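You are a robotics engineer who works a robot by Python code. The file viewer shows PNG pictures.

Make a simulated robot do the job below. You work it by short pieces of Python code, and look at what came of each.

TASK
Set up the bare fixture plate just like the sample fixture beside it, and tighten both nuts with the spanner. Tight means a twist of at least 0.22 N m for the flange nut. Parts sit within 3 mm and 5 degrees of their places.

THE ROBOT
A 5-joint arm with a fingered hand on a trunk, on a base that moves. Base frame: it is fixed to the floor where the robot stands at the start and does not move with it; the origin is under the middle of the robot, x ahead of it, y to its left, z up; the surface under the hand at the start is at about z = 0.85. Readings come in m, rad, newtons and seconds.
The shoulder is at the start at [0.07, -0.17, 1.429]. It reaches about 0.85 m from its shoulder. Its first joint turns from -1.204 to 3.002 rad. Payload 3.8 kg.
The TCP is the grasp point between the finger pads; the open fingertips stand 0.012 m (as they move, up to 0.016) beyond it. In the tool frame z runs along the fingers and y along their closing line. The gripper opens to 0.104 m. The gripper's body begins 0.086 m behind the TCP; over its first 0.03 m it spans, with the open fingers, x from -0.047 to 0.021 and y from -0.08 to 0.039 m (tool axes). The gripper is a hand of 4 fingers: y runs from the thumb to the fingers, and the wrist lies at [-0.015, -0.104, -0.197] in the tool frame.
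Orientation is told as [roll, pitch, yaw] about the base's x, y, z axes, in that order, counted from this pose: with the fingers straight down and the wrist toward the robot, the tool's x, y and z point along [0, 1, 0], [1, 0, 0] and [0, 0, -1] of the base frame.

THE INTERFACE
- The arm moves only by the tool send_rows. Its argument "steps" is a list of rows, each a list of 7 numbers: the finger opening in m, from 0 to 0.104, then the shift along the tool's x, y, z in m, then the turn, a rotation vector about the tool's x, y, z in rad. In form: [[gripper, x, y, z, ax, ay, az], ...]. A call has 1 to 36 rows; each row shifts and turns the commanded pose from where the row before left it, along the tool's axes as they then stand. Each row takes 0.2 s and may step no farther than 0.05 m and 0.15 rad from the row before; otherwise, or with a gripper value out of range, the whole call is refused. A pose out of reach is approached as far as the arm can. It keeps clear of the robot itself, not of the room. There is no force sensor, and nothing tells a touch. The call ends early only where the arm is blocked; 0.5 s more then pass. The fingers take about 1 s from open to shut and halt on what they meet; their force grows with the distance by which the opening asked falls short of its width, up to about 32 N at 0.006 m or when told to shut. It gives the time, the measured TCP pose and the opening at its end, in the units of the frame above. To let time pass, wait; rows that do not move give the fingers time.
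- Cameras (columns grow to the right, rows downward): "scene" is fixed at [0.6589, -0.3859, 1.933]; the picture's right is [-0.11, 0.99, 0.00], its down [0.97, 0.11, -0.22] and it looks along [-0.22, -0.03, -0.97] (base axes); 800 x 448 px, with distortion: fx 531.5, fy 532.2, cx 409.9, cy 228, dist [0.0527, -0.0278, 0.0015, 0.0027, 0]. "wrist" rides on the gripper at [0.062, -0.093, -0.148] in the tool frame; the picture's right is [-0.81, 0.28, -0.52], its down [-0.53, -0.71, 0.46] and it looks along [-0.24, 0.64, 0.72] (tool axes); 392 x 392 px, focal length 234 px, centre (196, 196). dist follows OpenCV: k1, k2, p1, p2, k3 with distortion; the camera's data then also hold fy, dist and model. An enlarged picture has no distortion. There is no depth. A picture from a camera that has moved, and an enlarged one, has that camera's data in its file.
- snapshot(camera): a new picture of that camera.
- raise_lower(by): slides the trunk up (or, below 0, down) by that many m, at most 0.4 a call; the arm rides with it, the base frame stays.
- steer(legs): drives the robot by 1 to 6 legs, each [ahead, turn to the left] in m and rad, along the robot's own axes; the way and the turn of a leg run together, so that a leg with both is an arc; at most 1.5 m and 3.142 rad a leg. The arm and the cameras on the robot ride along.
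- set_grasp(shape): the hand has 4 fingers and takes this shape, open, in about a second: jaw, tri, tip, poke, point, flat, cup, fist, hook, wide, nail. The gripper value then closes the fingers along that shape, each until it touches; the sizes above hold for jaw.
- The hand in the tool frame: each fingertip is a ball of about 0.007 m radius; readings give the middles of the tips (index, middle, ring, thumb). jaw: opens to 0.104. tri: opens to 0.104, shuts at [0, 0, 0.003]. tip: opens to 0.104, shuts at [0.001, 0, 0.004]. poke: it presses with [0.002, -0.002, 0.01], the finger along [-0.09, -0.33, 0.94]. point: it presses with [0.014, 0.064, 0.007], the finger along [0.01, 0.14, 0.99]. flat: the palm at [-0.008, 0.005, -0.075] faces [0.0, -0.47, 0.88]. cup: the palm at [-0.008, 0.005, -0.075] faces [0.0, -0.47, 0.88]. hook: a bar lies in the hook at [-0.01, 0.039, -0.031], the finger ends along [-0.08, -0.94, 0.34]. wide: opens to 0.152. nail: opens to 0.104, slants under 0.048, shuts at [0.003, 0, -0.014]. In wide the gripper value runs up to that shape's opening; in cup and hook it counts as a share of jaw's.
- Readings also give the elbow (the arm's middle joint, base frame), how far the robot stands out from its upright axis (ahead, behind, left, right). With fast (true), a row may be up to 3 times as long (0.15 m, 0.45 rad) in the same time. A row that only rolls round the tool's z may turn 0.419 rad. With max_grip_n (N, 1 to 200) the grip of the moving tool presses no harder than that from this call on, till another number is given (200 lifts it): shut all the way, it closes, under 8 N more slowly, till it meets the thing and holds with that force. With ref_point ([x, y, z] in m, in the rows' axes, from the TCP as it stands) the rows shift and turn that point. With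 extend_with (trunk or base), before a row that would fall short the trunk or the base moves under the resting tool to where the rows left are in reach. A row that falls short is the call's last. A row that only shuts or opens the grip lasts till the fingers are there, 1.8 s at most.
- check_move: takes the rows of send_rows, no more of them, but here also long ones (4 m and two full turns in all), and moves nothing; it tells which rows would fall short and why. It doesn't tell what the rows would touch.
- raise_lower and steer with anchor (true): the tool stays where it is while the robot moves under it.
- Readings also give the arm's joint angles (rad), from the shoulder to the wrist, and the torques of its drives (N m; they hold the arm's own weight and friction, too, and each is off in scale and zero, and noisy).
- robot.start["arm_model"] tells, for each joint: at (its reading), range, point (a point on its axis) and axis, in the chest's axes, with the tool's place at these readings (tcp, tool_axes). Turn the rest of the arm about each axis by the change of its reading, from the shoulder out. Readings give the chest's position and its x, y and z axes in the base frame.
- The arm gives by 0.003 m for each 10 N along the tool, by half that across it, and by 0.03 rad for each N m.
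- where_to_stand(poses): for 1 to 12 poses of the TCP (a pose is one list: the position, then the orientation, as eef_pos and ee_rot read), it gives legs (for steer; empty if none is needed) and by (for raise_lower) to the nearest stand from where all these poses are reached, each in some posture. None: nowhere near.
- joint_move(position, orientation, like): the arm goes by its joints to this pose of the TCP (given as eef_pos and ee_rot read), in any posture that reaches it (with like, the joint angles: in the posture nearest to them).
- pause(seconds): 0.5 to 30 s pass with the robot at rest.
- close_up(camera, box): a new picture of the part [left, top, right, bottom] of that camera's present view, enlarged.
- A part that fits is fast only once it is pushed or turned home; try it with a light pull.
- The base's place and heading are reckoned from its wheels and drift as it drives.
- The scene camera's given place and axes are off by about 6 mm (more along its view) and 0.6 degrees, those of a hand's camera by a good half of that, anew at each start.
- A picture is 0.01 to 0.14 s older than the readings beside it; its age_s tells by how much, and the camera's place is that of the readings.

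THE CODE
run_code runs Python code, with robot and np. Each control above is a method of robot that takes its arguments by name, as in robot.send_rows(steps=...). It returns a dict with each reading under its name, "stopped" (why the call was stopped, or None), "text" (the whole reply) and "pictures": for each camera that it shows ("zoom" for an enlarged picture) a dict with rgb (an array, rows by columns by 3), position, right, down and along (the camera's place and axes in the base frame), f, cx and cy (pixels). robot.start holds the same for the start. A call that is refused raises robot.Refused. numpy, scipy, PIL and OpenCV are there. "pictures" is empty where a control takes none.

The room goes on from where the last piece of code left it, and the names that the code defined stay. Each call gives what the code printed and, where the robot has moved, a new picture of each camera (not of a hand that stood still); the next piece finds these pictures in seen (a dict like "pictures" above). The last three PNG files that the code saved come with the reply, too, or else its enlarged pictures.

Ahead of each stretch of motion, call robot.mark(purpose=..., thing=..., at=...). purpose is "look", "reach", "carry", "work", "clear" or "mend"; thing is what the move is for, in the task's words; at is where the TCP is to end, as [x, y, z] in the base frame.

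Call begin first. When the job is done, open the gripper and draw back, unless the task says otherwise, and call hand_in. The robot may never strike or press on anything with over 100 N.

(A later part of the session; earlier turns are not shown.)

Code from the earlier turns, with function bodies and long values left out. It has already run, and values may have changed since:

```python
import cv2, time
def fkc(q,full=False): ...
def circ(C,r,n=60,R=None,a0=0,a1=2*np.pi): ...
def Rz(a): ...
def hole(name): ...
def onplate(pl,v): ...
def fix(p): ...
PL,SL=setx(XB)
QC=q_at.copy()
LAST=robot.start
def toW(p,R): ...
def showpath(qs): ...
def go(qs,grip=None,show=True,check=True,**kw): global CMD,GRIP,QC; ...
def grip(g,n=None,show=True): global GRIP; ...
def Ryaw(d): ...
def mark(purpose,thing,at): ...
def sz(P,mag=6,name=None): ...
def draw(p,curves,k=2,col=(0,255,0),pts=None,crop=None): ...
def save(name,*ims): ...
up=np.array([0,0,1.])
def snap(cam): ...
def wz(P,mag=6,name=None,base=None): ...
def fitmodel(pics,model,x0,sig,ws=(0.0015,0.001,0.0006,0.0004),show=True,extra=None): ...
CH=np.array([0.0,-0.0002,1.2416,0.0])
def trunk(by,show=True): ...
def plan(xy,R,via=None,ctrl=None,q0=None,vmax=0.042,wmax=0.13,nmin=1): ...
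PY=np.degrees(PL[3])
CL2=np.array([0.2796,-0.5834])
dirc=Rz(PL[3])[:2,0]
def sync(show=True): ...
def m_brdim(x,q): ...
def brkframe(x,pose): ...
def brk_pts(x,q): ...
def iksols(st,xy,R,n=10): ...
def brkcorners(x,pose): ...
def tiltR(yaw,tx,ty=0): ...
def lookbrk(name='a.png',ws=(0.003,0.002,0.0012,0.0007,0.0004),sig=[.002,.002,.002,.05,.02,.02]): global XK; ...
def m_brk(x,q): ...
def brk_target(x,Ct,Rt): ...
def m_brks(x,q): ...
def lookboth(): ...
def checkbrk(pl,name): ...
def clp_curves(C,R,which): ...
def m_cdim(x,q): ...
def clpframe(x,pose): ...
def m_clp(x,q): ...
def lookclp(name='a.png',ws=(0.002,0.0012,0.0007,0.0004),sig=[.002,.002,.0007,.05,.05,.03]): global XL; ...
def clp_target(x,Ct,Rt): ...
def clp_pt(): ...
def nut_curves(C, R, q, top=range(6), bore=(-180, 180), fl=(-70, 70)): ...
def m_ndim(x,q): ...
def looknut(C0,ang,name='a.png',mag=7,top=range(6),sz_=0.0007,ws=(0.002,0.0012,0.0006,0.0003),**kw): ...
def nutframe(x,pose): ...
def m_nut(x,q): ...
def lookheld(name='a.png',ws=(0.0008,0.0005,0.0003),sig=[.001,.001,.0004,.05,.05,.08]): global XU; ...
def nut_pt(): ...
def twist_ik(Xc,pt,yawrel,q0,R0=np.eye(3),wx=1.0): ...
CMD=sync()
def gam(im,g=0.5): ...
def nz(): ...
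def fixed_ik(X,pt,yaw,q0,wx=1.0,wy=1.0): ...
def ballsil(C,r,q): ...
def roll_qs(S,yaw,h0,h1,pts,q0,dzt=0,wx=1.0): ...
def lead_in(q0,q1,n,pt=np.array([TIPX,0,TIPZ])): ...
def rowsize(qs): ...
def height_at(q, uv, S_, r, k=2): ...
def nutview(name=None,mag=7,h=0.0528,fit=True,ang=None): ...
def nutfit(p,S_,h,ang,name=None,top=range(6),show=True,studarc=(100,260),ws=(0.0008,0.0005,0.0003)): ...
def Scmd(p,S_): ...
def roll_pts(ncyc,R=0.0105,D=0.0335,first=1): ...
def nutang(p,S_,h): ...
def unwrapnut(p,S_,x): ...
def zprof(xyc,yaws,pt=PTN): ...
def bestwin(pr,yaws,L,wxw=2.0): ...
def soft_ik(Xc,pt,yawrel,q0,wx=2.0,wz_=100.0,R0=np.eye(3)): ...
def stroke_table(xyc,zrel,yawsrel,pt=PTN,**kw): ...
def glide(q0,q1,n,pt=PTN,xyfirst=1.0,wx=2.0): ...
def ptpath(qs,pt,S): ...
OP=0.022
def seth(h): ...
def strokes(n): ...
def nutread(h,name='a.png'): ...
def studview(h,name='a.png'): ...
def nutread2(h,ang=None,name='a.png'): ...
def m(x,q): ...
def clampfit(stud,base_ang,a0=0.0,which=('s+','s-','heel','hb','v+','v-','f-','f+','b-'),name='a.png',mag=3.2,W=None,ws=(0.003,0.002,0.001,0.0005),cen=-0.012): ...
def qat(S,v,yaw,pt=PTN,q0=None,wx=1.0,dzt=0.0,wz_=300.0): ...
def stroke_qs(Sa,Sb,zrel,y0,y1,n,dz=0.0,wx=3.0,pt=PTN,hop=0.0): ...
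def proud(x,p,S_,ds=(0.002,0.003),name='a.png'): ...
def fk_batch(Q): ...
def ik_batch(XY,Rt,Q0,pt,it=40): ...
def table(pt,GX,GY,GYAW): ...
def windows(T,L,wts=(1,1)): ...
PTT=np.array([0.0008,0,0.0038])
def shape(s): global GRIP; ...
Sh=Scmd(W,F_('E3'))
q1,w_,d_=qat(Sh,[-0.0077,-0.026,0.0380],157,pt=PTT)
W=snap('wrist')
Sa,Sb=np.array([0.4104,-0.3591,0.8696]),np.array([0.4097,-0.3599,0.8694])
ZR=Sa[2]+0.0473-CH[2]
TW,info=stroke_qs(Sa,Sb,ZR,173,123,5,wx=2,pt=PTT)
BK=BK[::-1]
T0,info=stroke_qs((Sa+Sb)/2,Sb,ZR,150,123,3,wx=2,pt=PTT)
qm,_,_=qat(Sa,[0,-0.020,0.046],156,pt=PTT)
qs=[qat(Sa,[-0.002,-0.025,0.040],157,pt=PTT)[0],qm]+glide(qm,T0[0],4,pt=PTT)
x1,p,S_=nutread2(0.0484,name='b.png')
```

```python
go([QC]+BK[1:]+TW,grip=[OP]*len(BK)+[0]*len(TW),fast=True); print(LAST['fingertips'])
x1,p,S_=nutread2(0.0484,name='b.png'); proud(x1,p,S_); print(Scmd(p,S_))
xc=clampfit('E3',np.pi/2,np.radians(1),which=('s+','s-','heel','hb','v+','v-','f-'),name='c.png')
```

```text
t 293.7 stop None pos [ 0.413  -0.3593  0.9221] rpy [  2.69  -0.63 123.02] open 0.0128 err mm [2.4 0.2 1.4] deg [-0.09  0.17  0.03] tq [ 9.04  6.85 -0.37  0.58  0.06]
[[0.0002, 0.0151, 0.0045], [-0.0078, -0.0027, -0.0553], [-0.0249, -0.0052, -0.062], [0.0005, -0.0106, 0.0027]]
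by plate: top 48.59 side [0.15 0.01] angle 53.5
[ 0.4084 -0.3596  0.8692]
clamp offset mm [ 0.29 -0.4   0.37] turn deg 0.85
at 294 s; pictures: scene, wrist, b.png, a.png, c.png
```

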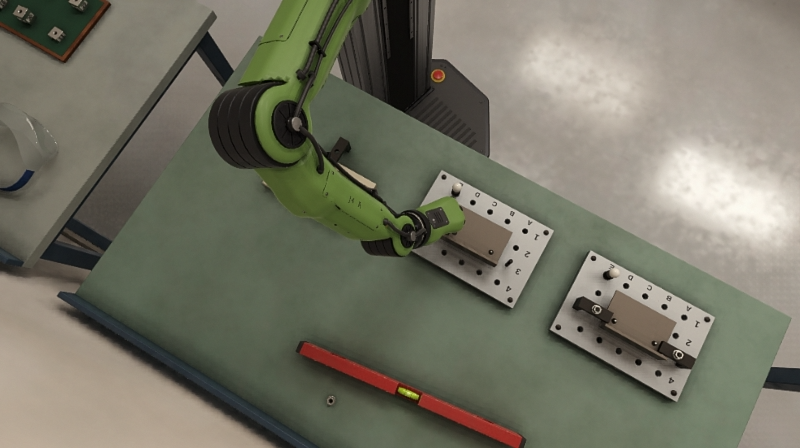

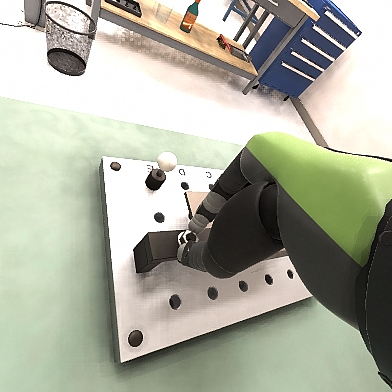

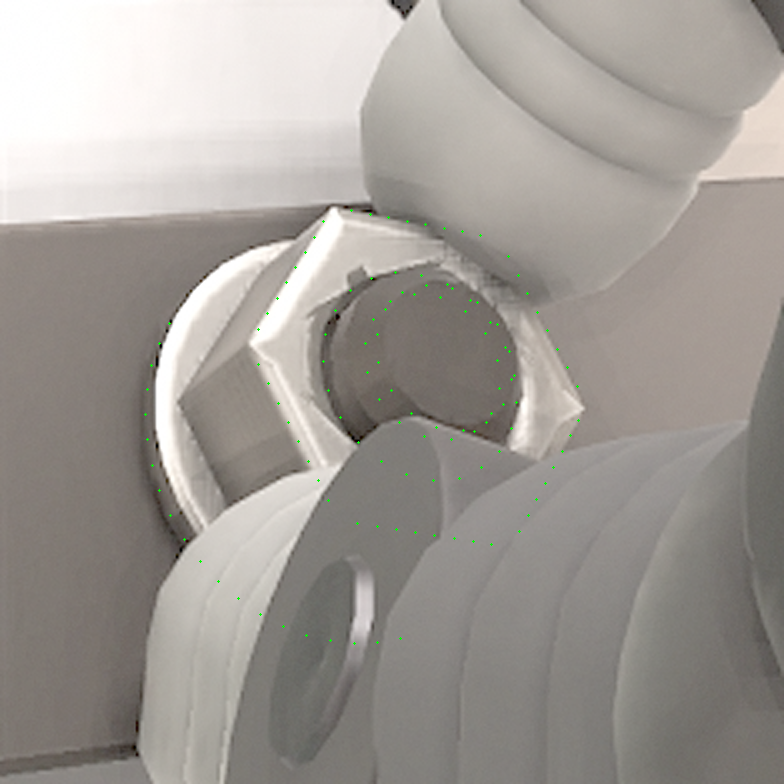

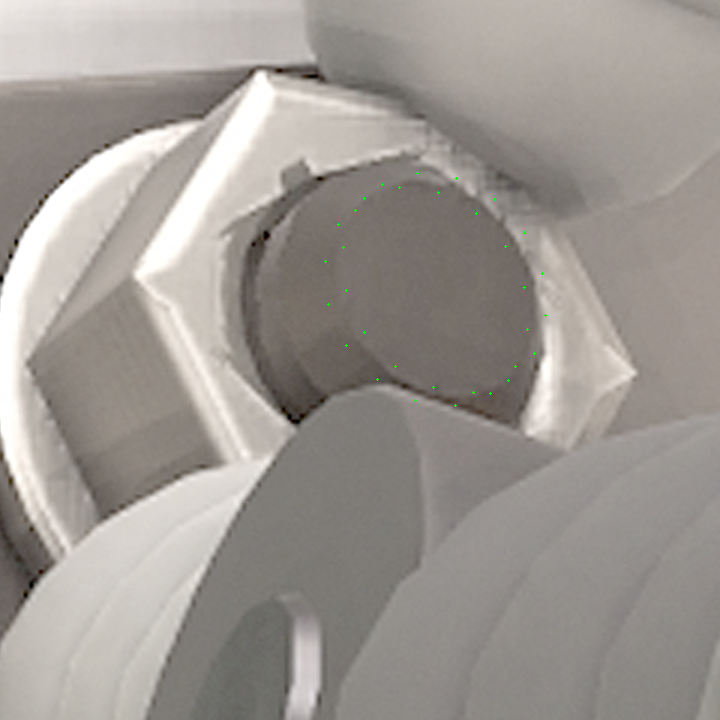

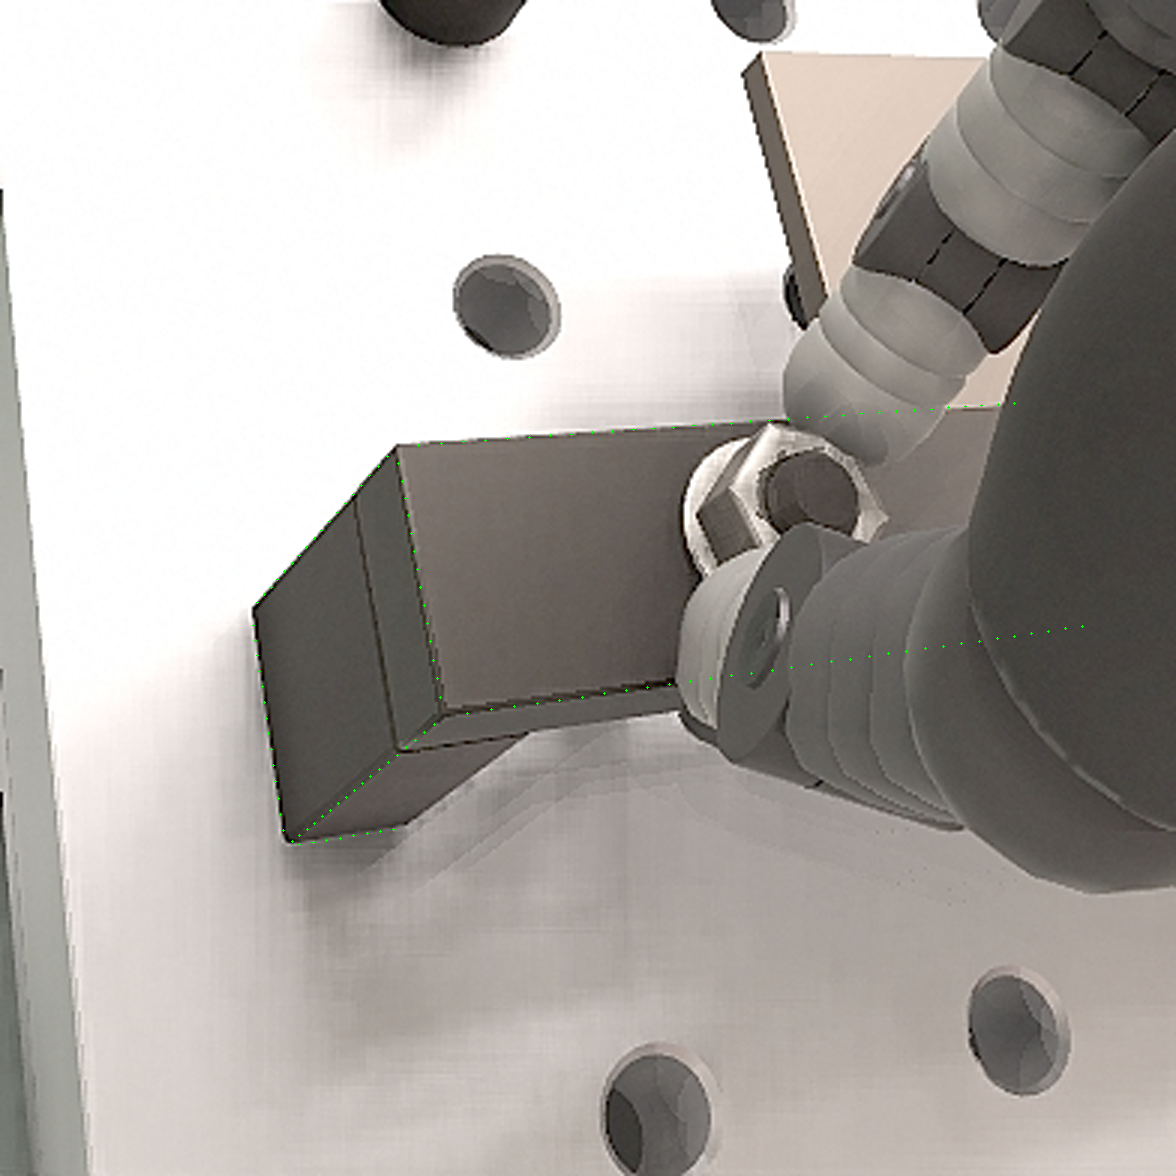

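```python
go([QC]+BK[1:]+TW,grip=[OP]*len(BK)+[0]*len(TW),fast=True); print(LAST['fingertips'])
x1,p,S_=nutread2(0.0484,name='b.png'); proud(x1,p,S_); print(Scmd(p,S_))
xc=clampfit('E3',np.pi/2,np.radians(1),which=('s+','s-','heel','hb','v+','v-','f-'),name='c.png')
```

```text
t 297.6 stop None pos [ 0.4126 -0.3593  0.9223] rpy [  2.06  -0.57 122.96] open 0.0109 err mm [2.  0.1 1.6] deg [ 0.2  -0.39 -0.03] tq [ 8.74  7.37 -0.9   0.29  0.04]
[[0.0004, 0.0127, 0.0041], [-0.0088, -0.0026, -0.0583], [-0.0252, -0.0044, -0.0666], [0.0005, -0.0106, 0.0027]]
by plate: top 48.42 side [0.04 0.  ] angle 35.5
[ 0.4091 -0.3596  0.8691]
clamp offset mm [ 0.18 -0.15  0.51] turn deg 0.36
at 298 s; pictures: scene, wrist, b.png, a.png, c.png
```

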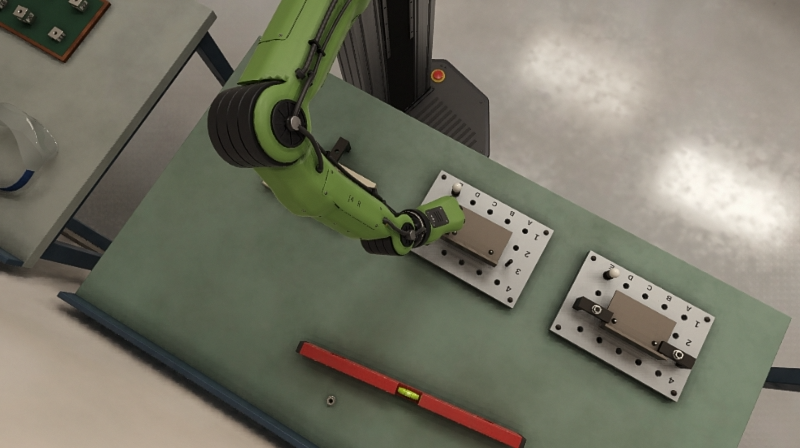

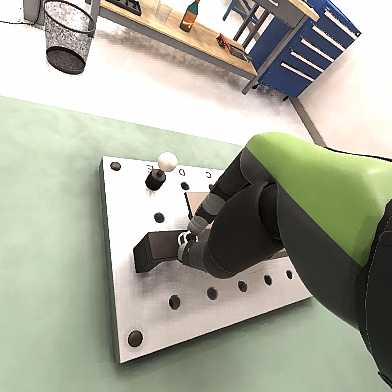

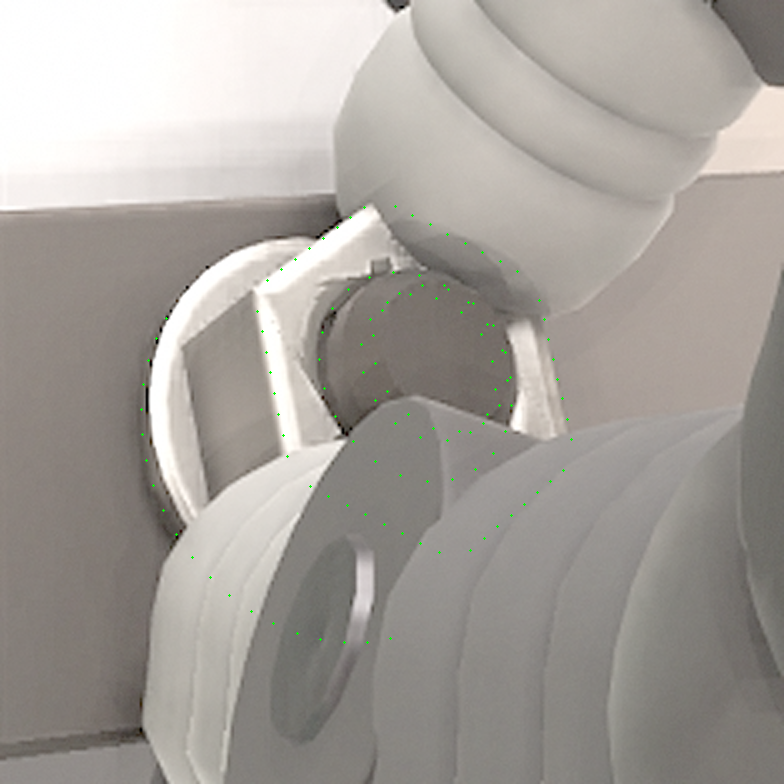

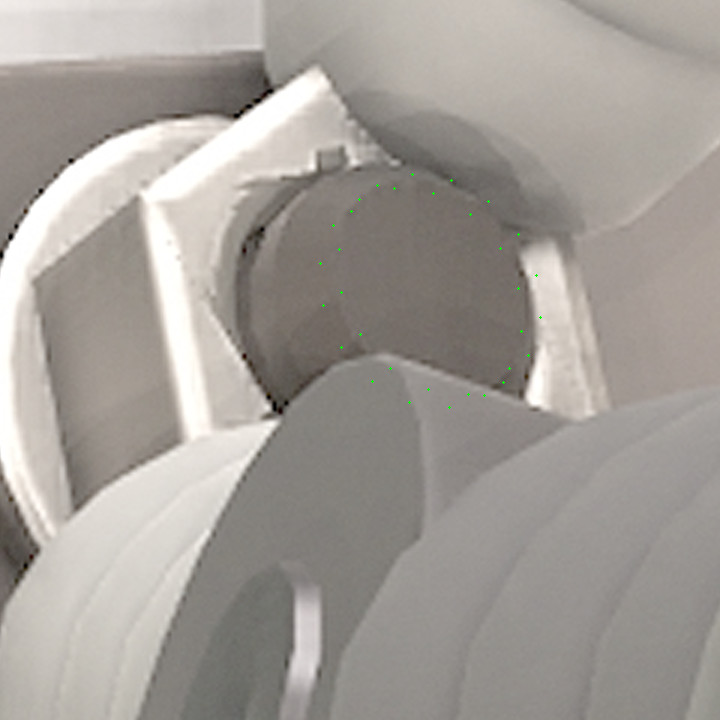

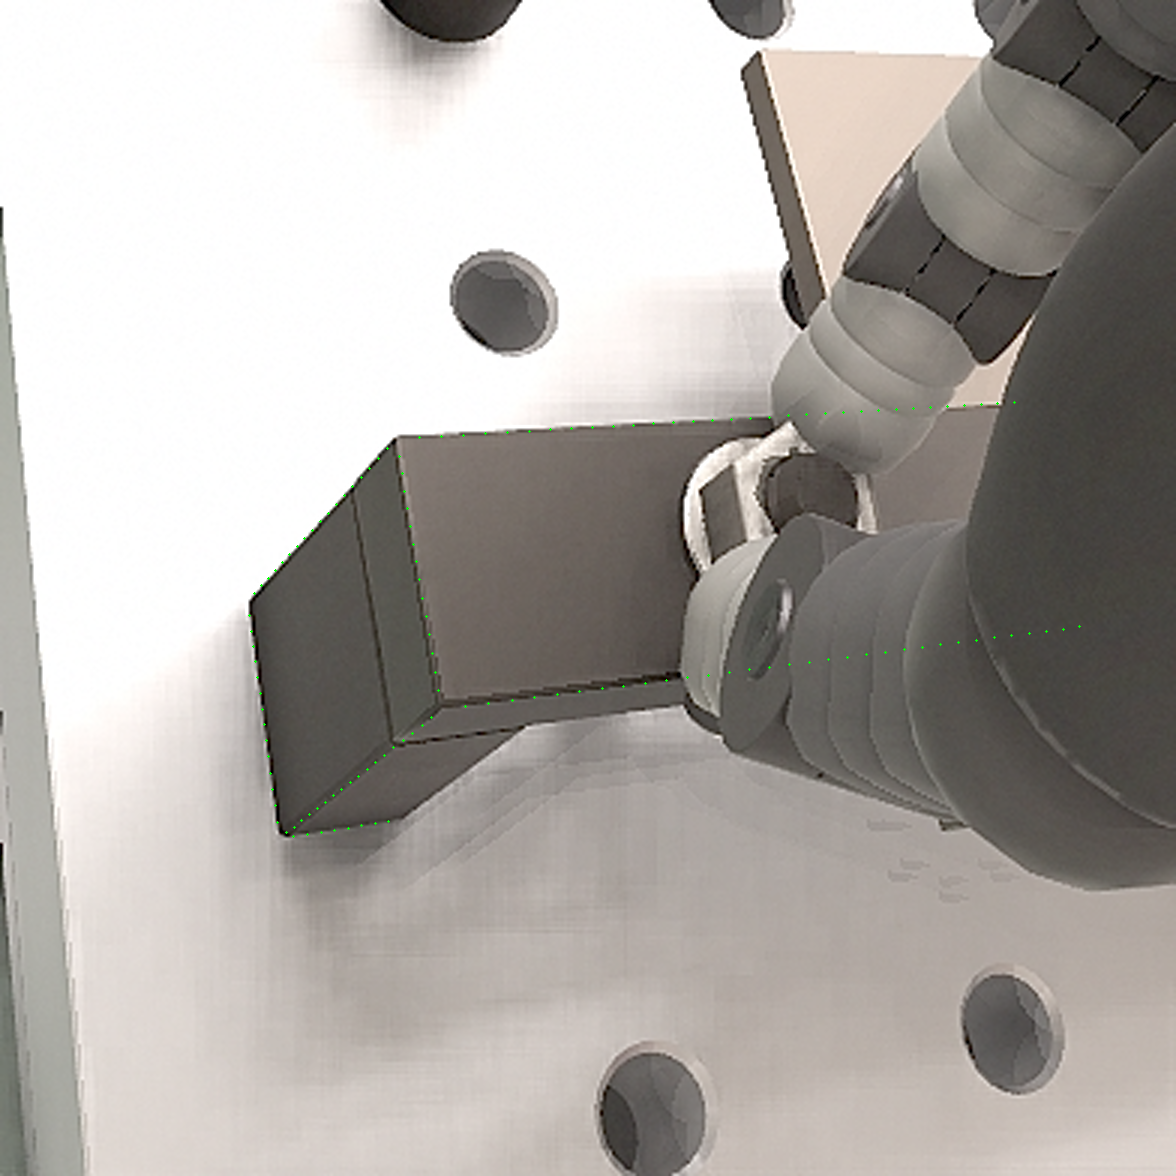

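```python
go([QC]+BK[1:],grip=[OP]*len(BK),fast=True)
TW,info=stroke_qs(Sa,Sb,ZR,173,117,5,wx=2,pt=PTT)
BK,info=stroke_qs(Sa,Sb,ZR,173,117,4,wx=2,hop=0.002,pt=PTT); BK=BK[::-1]
x0,p0,S0_=nutread2(0.0484,name='b.png'); proud(x0,p0,S0_,name='c.png')
go(TW,grip=[0]*len(TW),fast=True); print(LAST['fingertips'])
x1,p,S_=nutread2(0.0484,name='b.png'); print(Scmd(p,S_))
xc=clampfit('E3',np.pi/2,np.radians(1),which=('s+','s-','heel','hb','v+','v-','f-'),name='a.png')
```

```text
t 299.9 stop None pos [ 0.4116 -0.3575  0.9211] rpy [ -0.17  -1.38 173.16] open 0.0227 err mm [1.  0.8 0.4] deg [0.08 0.11 0.16] tq [12.14  3.78 -1.73  0.75  0.13]
by plate: top 49.19 side [0.04 0.05] angle 11.1
t 302.4 stop None pos [ 0.4117 -0.3588  0.9216] rpy [  4.64  -1.15 117.29] open 0.0099 err mm [1.  0.6 1. ] deg [0.17 0.17 0.33] tq [ 7.96  6.79 -1.32 -0.42  0.03]
[[0.0009, 0.0117, 0.0037], [-0.0078, -0.002, -0.0579], [-0.0256, -0.0038, -0.0663], [-0.0003, -0.0112, 0.0032]]
by plate: top 49.25 side [0.05 0.  ] angle 8.1
[ 0.4093 -0.3599  0.8691]
clamp offset mm [-0.12 -0.08  0.49] turn deg -2.31
at 302 s; pictures: scene, wrist, c.png, b.png, a.png
```

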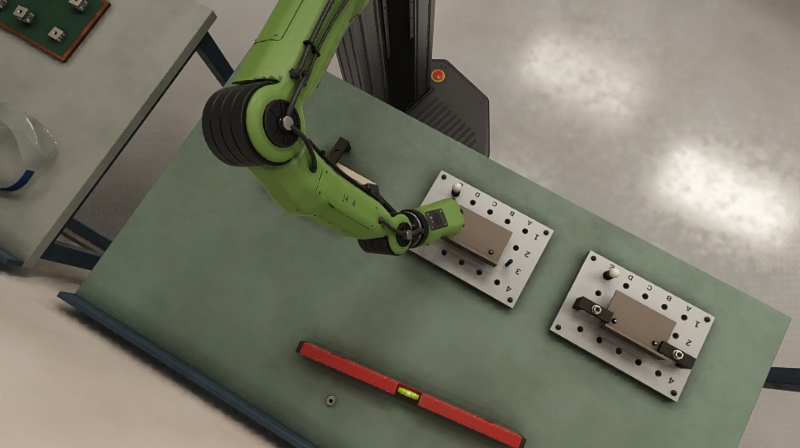

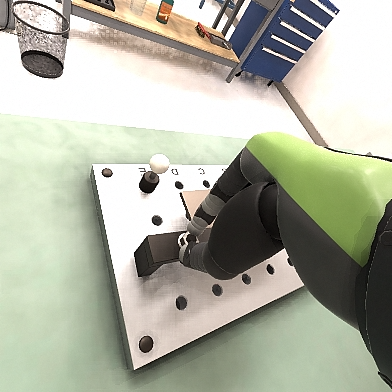

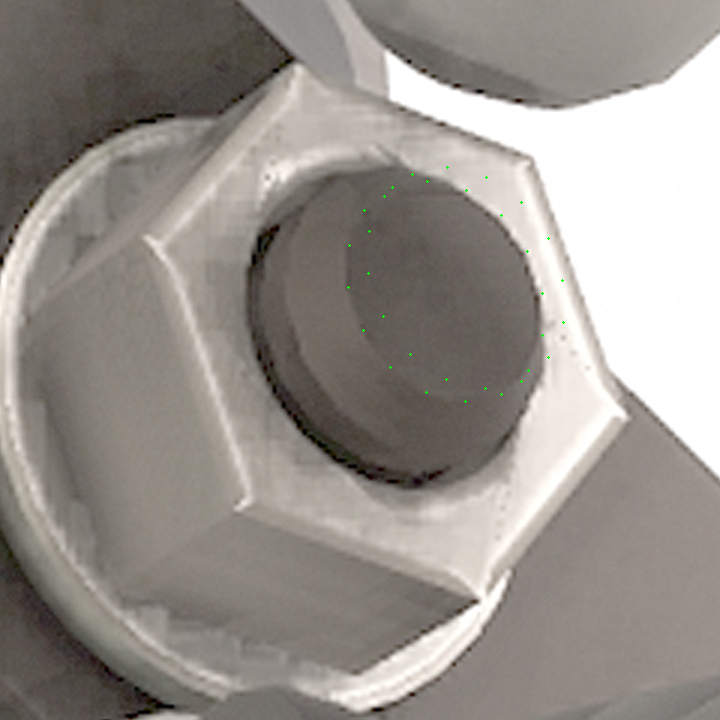

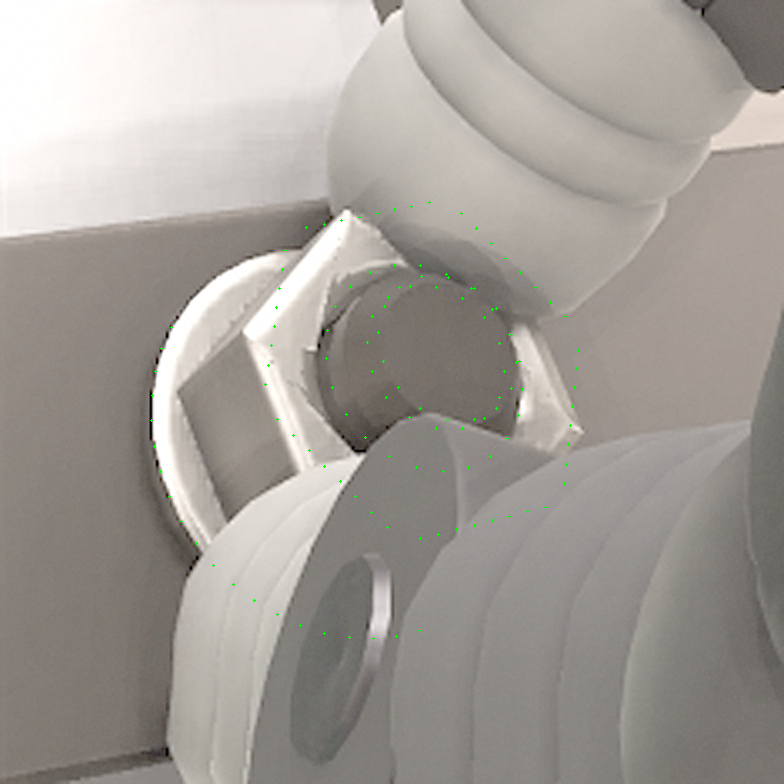

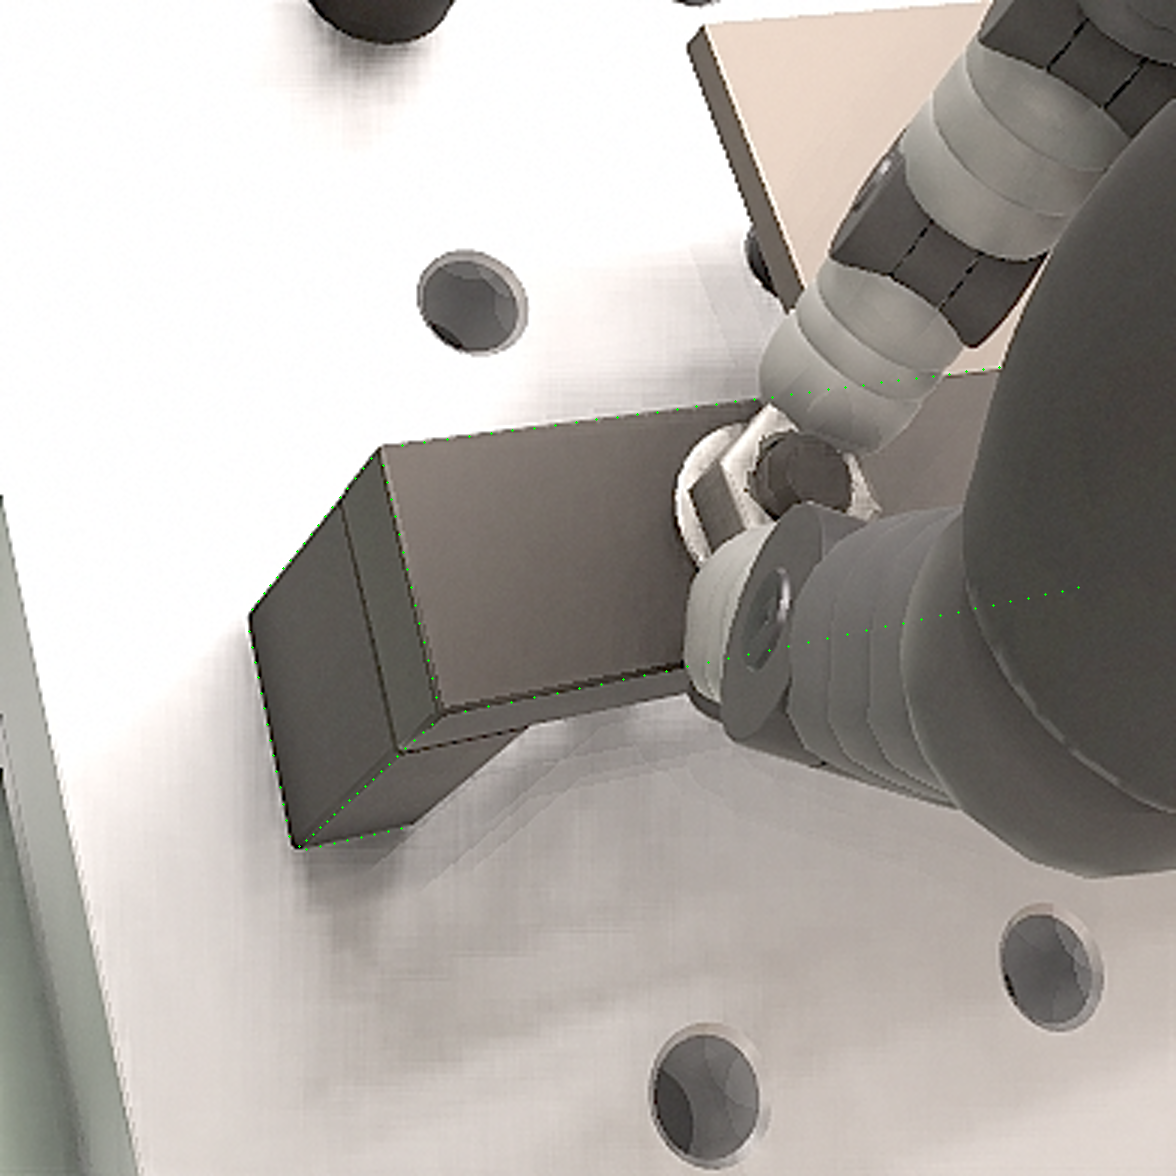

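```python
def nutfit3(p,S_,h,ang,top=range(6),name='a.png',bore=(-100,100)):
    def m(x,q): return nut_curves(S_+np.r_[x[:2],x[2]],Rz(x[3]),q,top,bore=bore,fl=(-70,-5))
    pg=dict(p); pg['rgb']=gam(p['rgb'],0.6)
    x=fitmodel([pg],m,[0,0,h,np.radians(ang)],[.001,.001,.00001,.1],ws=(0.0006,0.0004,0.0003),show=False)
    v=S_+x[:3]-fix(p)['position']; v=v/abs(v[2]); t=-(x[:2]@v[:2])/(v[:2]@v[:2]); x[:3]+=t*v
    print('by plate: top %.2f'%(x[2]*1e3),'side',(x[:2]*1e3).round(2),'angle %.1f'%(np.degrees(x[3])%60))
    pe=dict(p); pe['rgb']=gam(p['rgb'],0.45); Cn=S_+x[:3]
    save(name,draw(pe,[circ(Cn+d*up,0.003,16,np.eye(3)) for d in (0.003,)]+m(x,fix(p)),k=3,crop=(50,50,330,330)))
    return x
x0=nutfit3(p0,S0_,0.0484,35,name='a.png'); x1=nutfit3(p,S_,0.0484,39,name='b.png')
```

```text
by plate: top 48.24 side [0.05 0.06] angle 35.1
by plate: top 48.22 side [0.21 0.  ] angle 41.3
at 302 s; pictures: a.png, b.png
```

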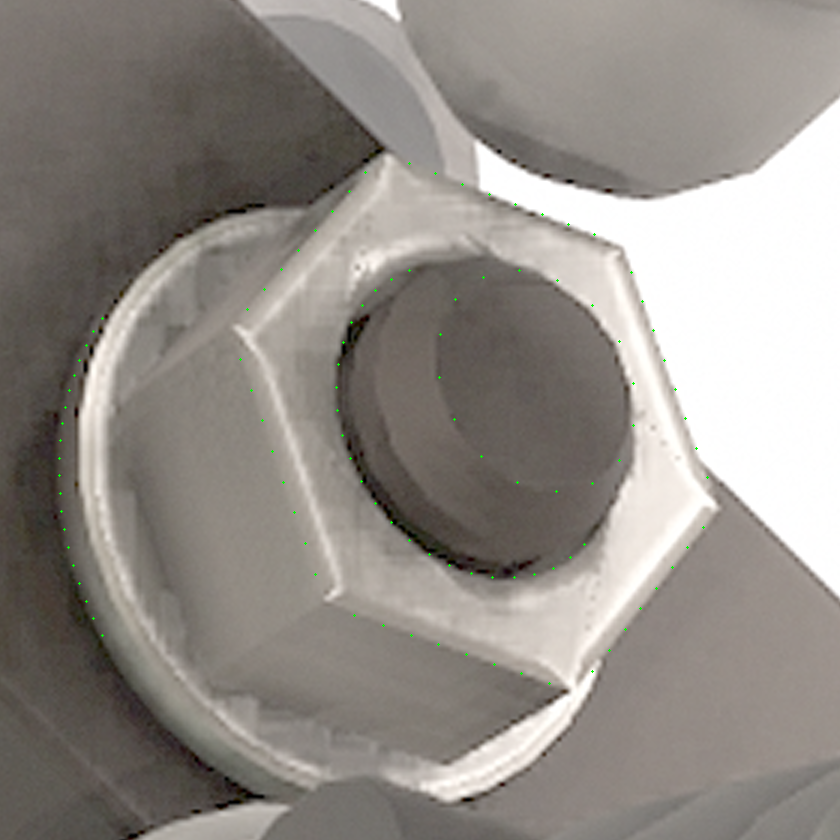

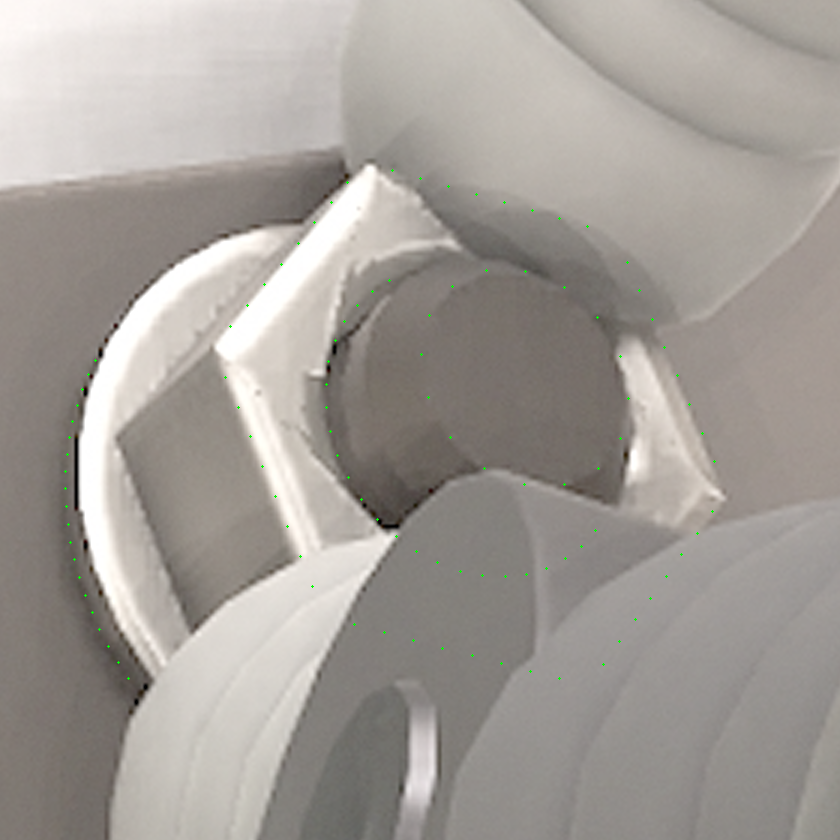

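```python
TW2,info=stroke_qs(Sa,Sb,ZR,173,125,5,wx=2,pt=PTT)
go([QC]+BK[1:],grip=[OP]*len(BK),fast=True)
p0,pe,S0_=studview(0.0482); x0=nutfit3(p0,S0_,0.0482,41,name='a.png')
xc=clampfit('E3',np.pi/2,np.radians(-2),which=('s+','s-','hb','v+','v-','f-','b-'),name='c.png')
go(TW2,grip=[0]*len(TW2),fast=True); print(LAST['fingertips'])
p,pe,S_=studview(0.0482); save('b.png',cv2.resize(gam(p['rgb'],0.5),None,fx=2,fy=2,interpolation=cv2.INTER_CUBIC))
xc=clampfit('E3',np.pi/2,np.radians(-2),which=('s+','s-','heel','hb','v+','v-','f-'),name='c.png')
```

```text
t 304.5 stop None pos [ 0.4105 -0.3574  0.9216] rpy [ -0.34  -1.38 173.16] open 0.0237 err mm [-0.1  0.9  0.9] deg [0.25 0.09 0.15] tq [12.42  3.75 -1.24  0.55  0.1 ]
by plate: top 48.09 side [0.05 0.06] angle 40.0
clamp offset mm [-0.22  0.33 -0.25] turn deg -2.30
t 306.9 stop None pos [ 0.411  -0.3577  0.9221] rpy [  1.95  -0.52 125.03] open 0.0107 err mm [0.5 1.7 1.4] deg [-0.02  0.07  0.03] tq [ 8.56  6.29 -1.05  0.35  0.06]
[[0.0012, 0.0125, 0.0044], [-0.009, -0.0019, -0.0588], [-0.0248, -0.0043, -0.065], [-0.0005, -0.0105, 0.0025]]
clamp offset mm [0.11 0.09 0.24] turn deg -1.97
at 307 s; pictures: scene, wrist, a.png, b.png, c.png
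```

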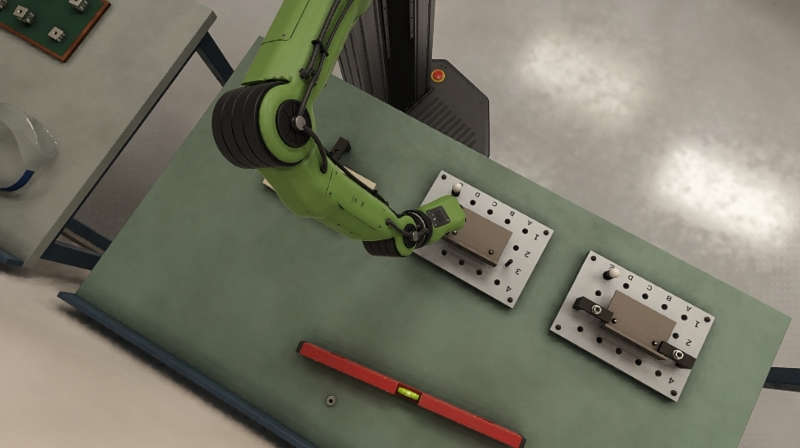

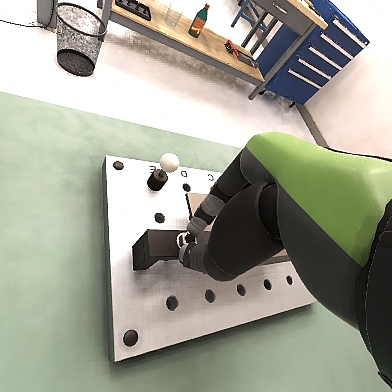

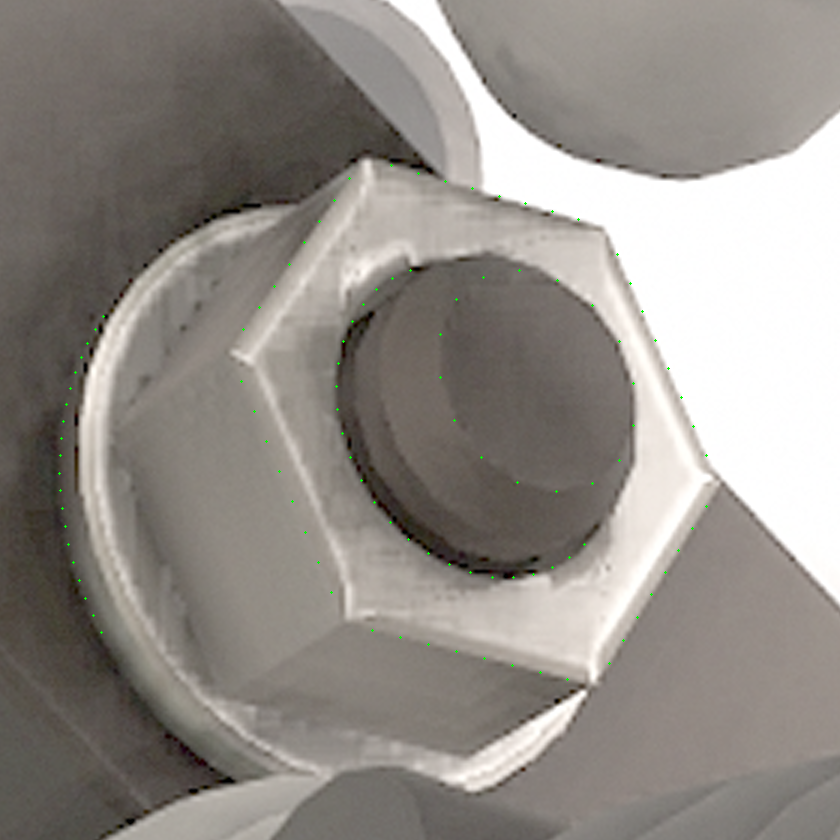

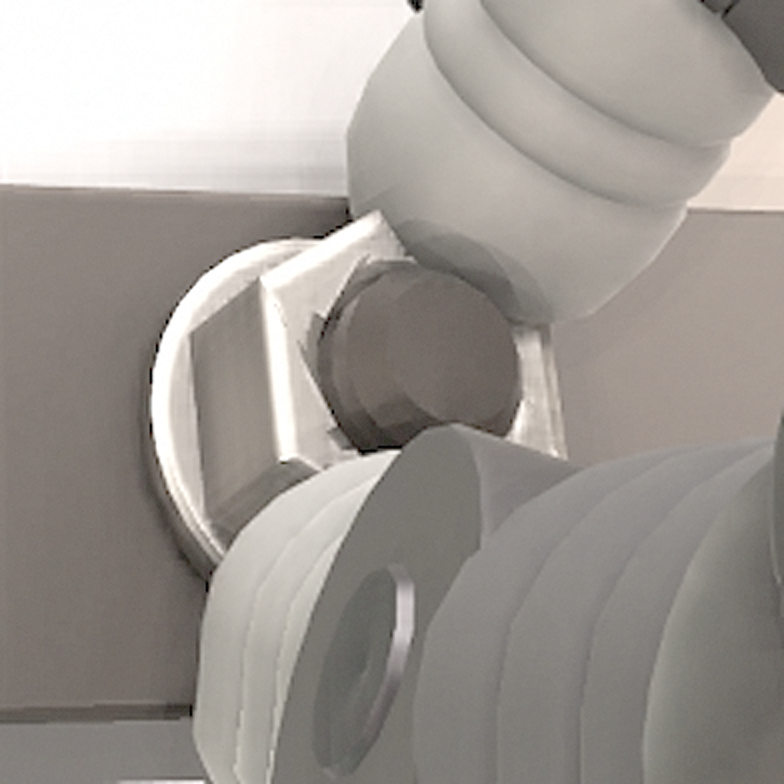

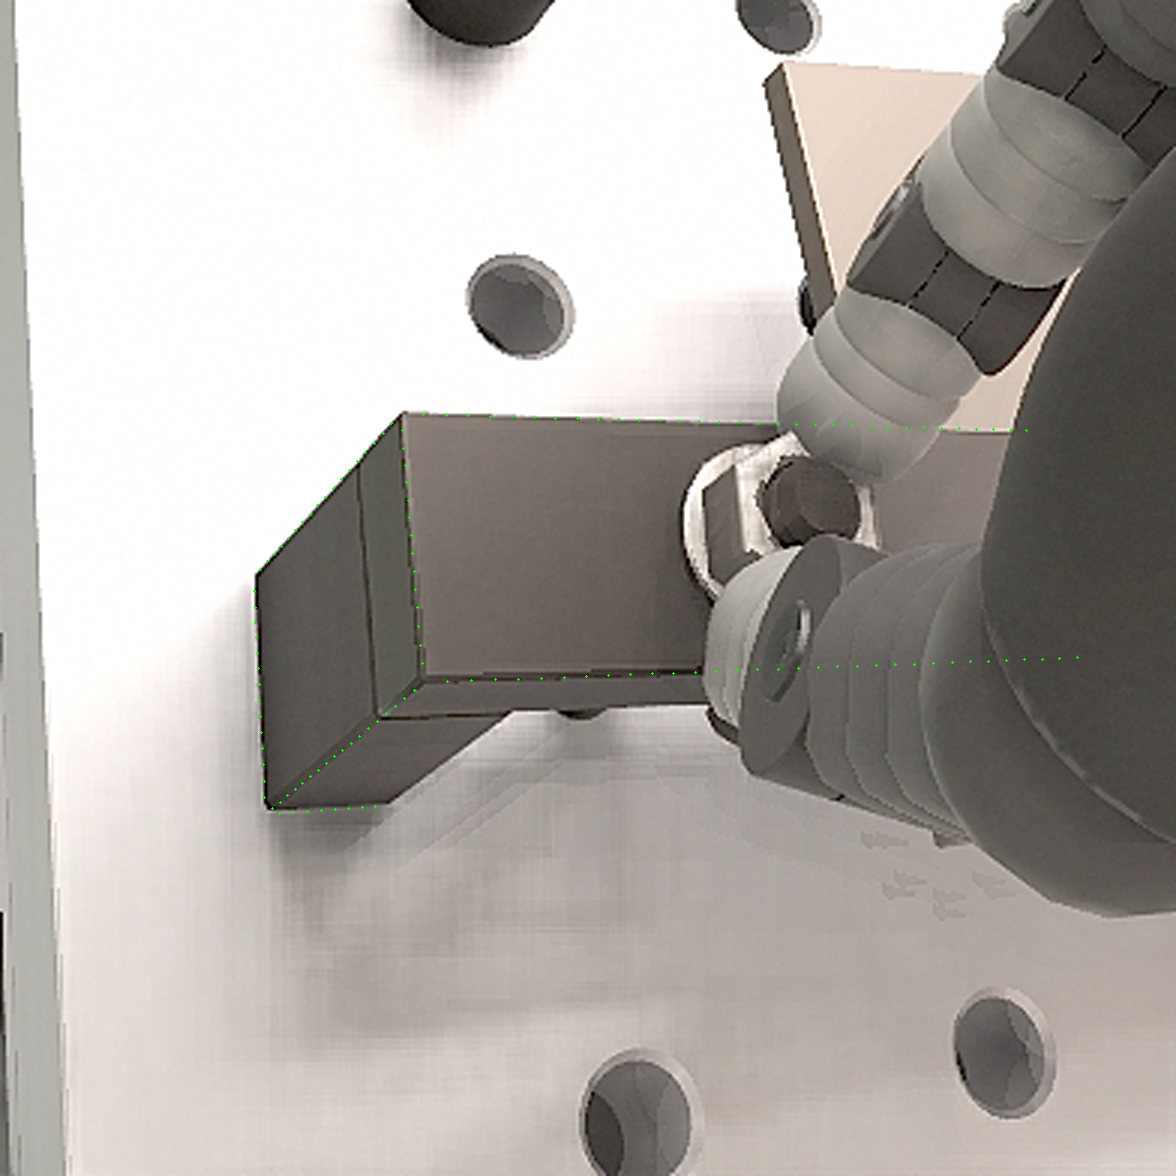

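```python
x1=nutfit3(p,S_,0.0481,31,name='a.png'); NUTE=np.degrees(x1[3])%60
print(CH,LAST['trunk travel left (down, up)'],CL2,dirc,PY)
mark('clear','first flange nut',toW(*CMD)[0]+0.2*up)
grip(0.024)
trunk(1.484-CH[2])
print(LAST['trunk travel left (down, up)'])
G2=CL2-0.008*dirc
qs=plan(G2[:2],Ryaw(np.degrees(PL[3])+90)); showpath(qs)
```

```text
by plate: top 48.19 side [0.02 0.  ] angle 31.1
[-0.0702 -0.4604  1.2797  0.8905] [-0.732, 0.208] [ 0.2796 -0.5834] [ 0.9184 -0.3956] -23.305961757959597
t 308.4 stop None pos [ 0.4118 -0.3587  0.9209] rpy [  2.12  -0.69 125.08] open 0.0246 err mm [1.3 0.7 0.2] deg [0.02 0.31 0.09] tq [ 9.33  7.2  -0.57  0.43  0.08]
   tips [[0.0006, 0.0193, 0.0043], [-0.0077, -0.0038, -0.0507], [-0.0245, -0.0069, -0.0562], [-0.0003, -0.0192, 0.003]]
t 311.2 stop None pos [ 0.4113 -0.3593  1.124 ] rpy [  2.12  -0.74 125.08] open 0.0248 err mm [ 0.9  0.1 -1. ] deg [0.07 0.34 0.09] tq [ 9.77  7.31 -0.56  0.51  0.1 ]
[-0.936, 0.004]
   [ 0.405 -0.368  1.113] [  1.8  -0.4 122.8] [-0.96  2.07  1.87  0.43  1.03]
   [ 0.396 -0.383  1.093] [  1.7  -0.4 118.8] [-0.99  2.    1.9   0.34  1.01]
   [ 0.383 -0.404  1.07 ] [  1.6  -0.2 113.3] [-1.03  1.89  1.94  0.24  0.98]
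   [ 0.367 -0.429  1.047] [  1.4  -0.1 106.7] [-1.07  1.76  1.98  0.13  0.94]
   [ 0.35  -0.456  1.025] [ 1.1 -0.  99.5] [-1.1   1.61  2.01  0.04  0.88]
   [ 0.333 -0.484  1.004] [ 0.9  0.  92.1] [-1.12  1.43  2.02 -0.03  0.82]
   [ 0.316 -0.511  0.983] [ 0.6  0.1 85. ] [-1.14  1.26  2.01 -0.07  0.75]
   [ 0.3   -0.536  0.962] [ 0.4  0.1 78.4] [-1.14  1.09  1.97 -0.07  0.68]
   [ 0.287 -0.557  0.942] [ 0.2  0.  72.9] [-1.13  0.95  1.91 -0.06  0.63]
   [ 0.277 -0.572  0.925] [ 0.1  0.  68.8] [-1.11  0.86  1.86 -0.04  0.59]
   [ 0.272 -0.58   0.915] [ 0.   0.  66.7] [-1.1   0.8   1.82 -0.02  0.57]
at 311 s; pictures: scene, wrist, a.png
```

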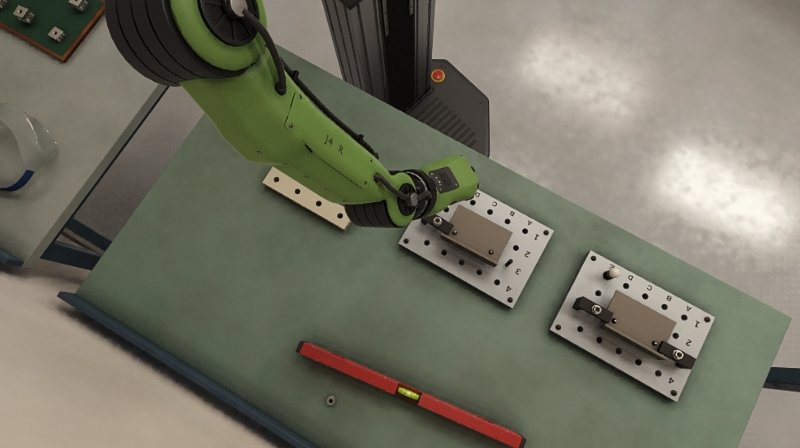

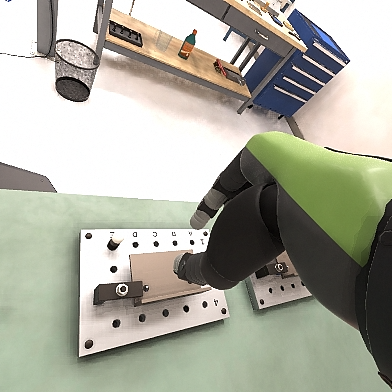

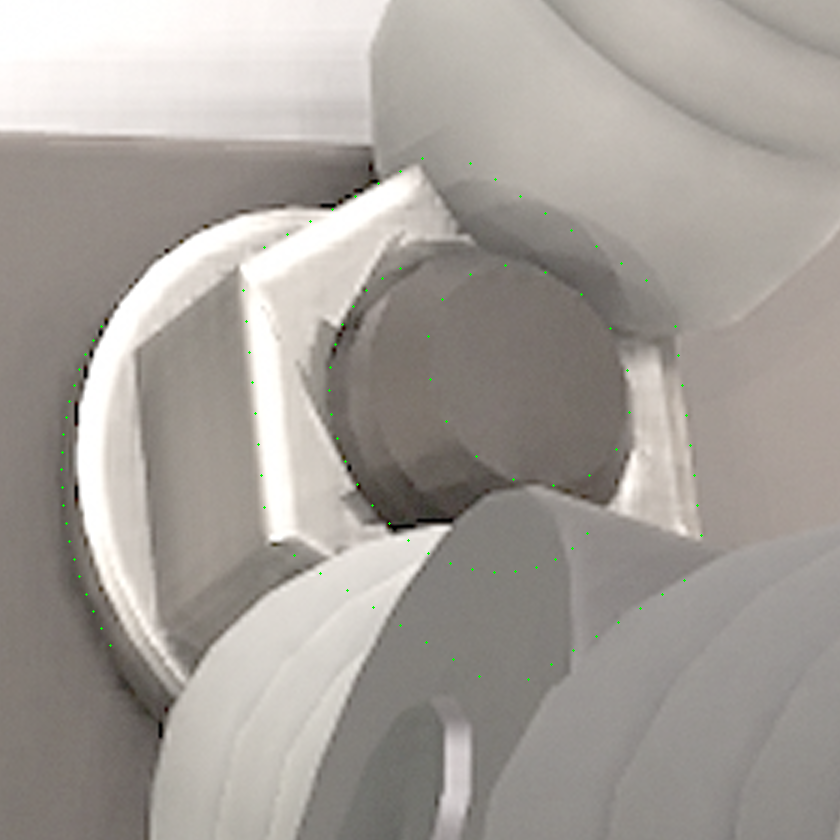

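```python
pa=sz(onplate(PL,hole('E3'))+0.045*up,14); pb=sz(onplate(SL,hole('E3'))+0.045*up,14)
save('b.png',gam(pa['rgb'],0.7),gam(pb['rgb'],0.7))
mark('reach','second clamp',np.r_[G2[:2],0.8893])
shape('tri'); CMD=sync()
qs=plan(G2[:2],Ryaw(np.degrees(PL[3])+90))
go(qs,grip=0.045)
W=snap('wrist'); C0=np.r_[CL2[:2],0.890]; R0=Rz(np.radians(-22.8))
w=wz(C0-0.012*up-0.008*np.r_[dirc,0],3.2,base=W); pg=dict(w); pg['rgb']=gam(w['rgb'],0.6)
save('a.png',draw(pg,clp_curves(C0,R0,['s+','s-','heel','hb','v+','v-','f-','h']),k=3))
```

```text
t 312.1 stop None pos [ 0.4114 -0.3588  1.1245] rpy [  2.12  -0.74 125.08] open 0.0958 err mm [ 1.   0.6 -0.5] deg [0.07 0.34 0.09] tq [ 9.43  7.18 -0.58  0.43  0.08]
sync d mm [1.5  0.29 0.78] deg [ 0.085 -0.077  0.045] [0.9999 1.     1.    ]
t 315.6 stop None pos [ 0.2718 -0.5814  0.9153] rpy [ 0.23  0.06 66.87] open 0.045 err mm [-0.4 -1.1 -0. ] deg [0.04 0.23 0.18] tq [-5.1   4.98  3.    0.57  0.08]
at 316 s; pictures: scene, wrist, b.png, a.png
```

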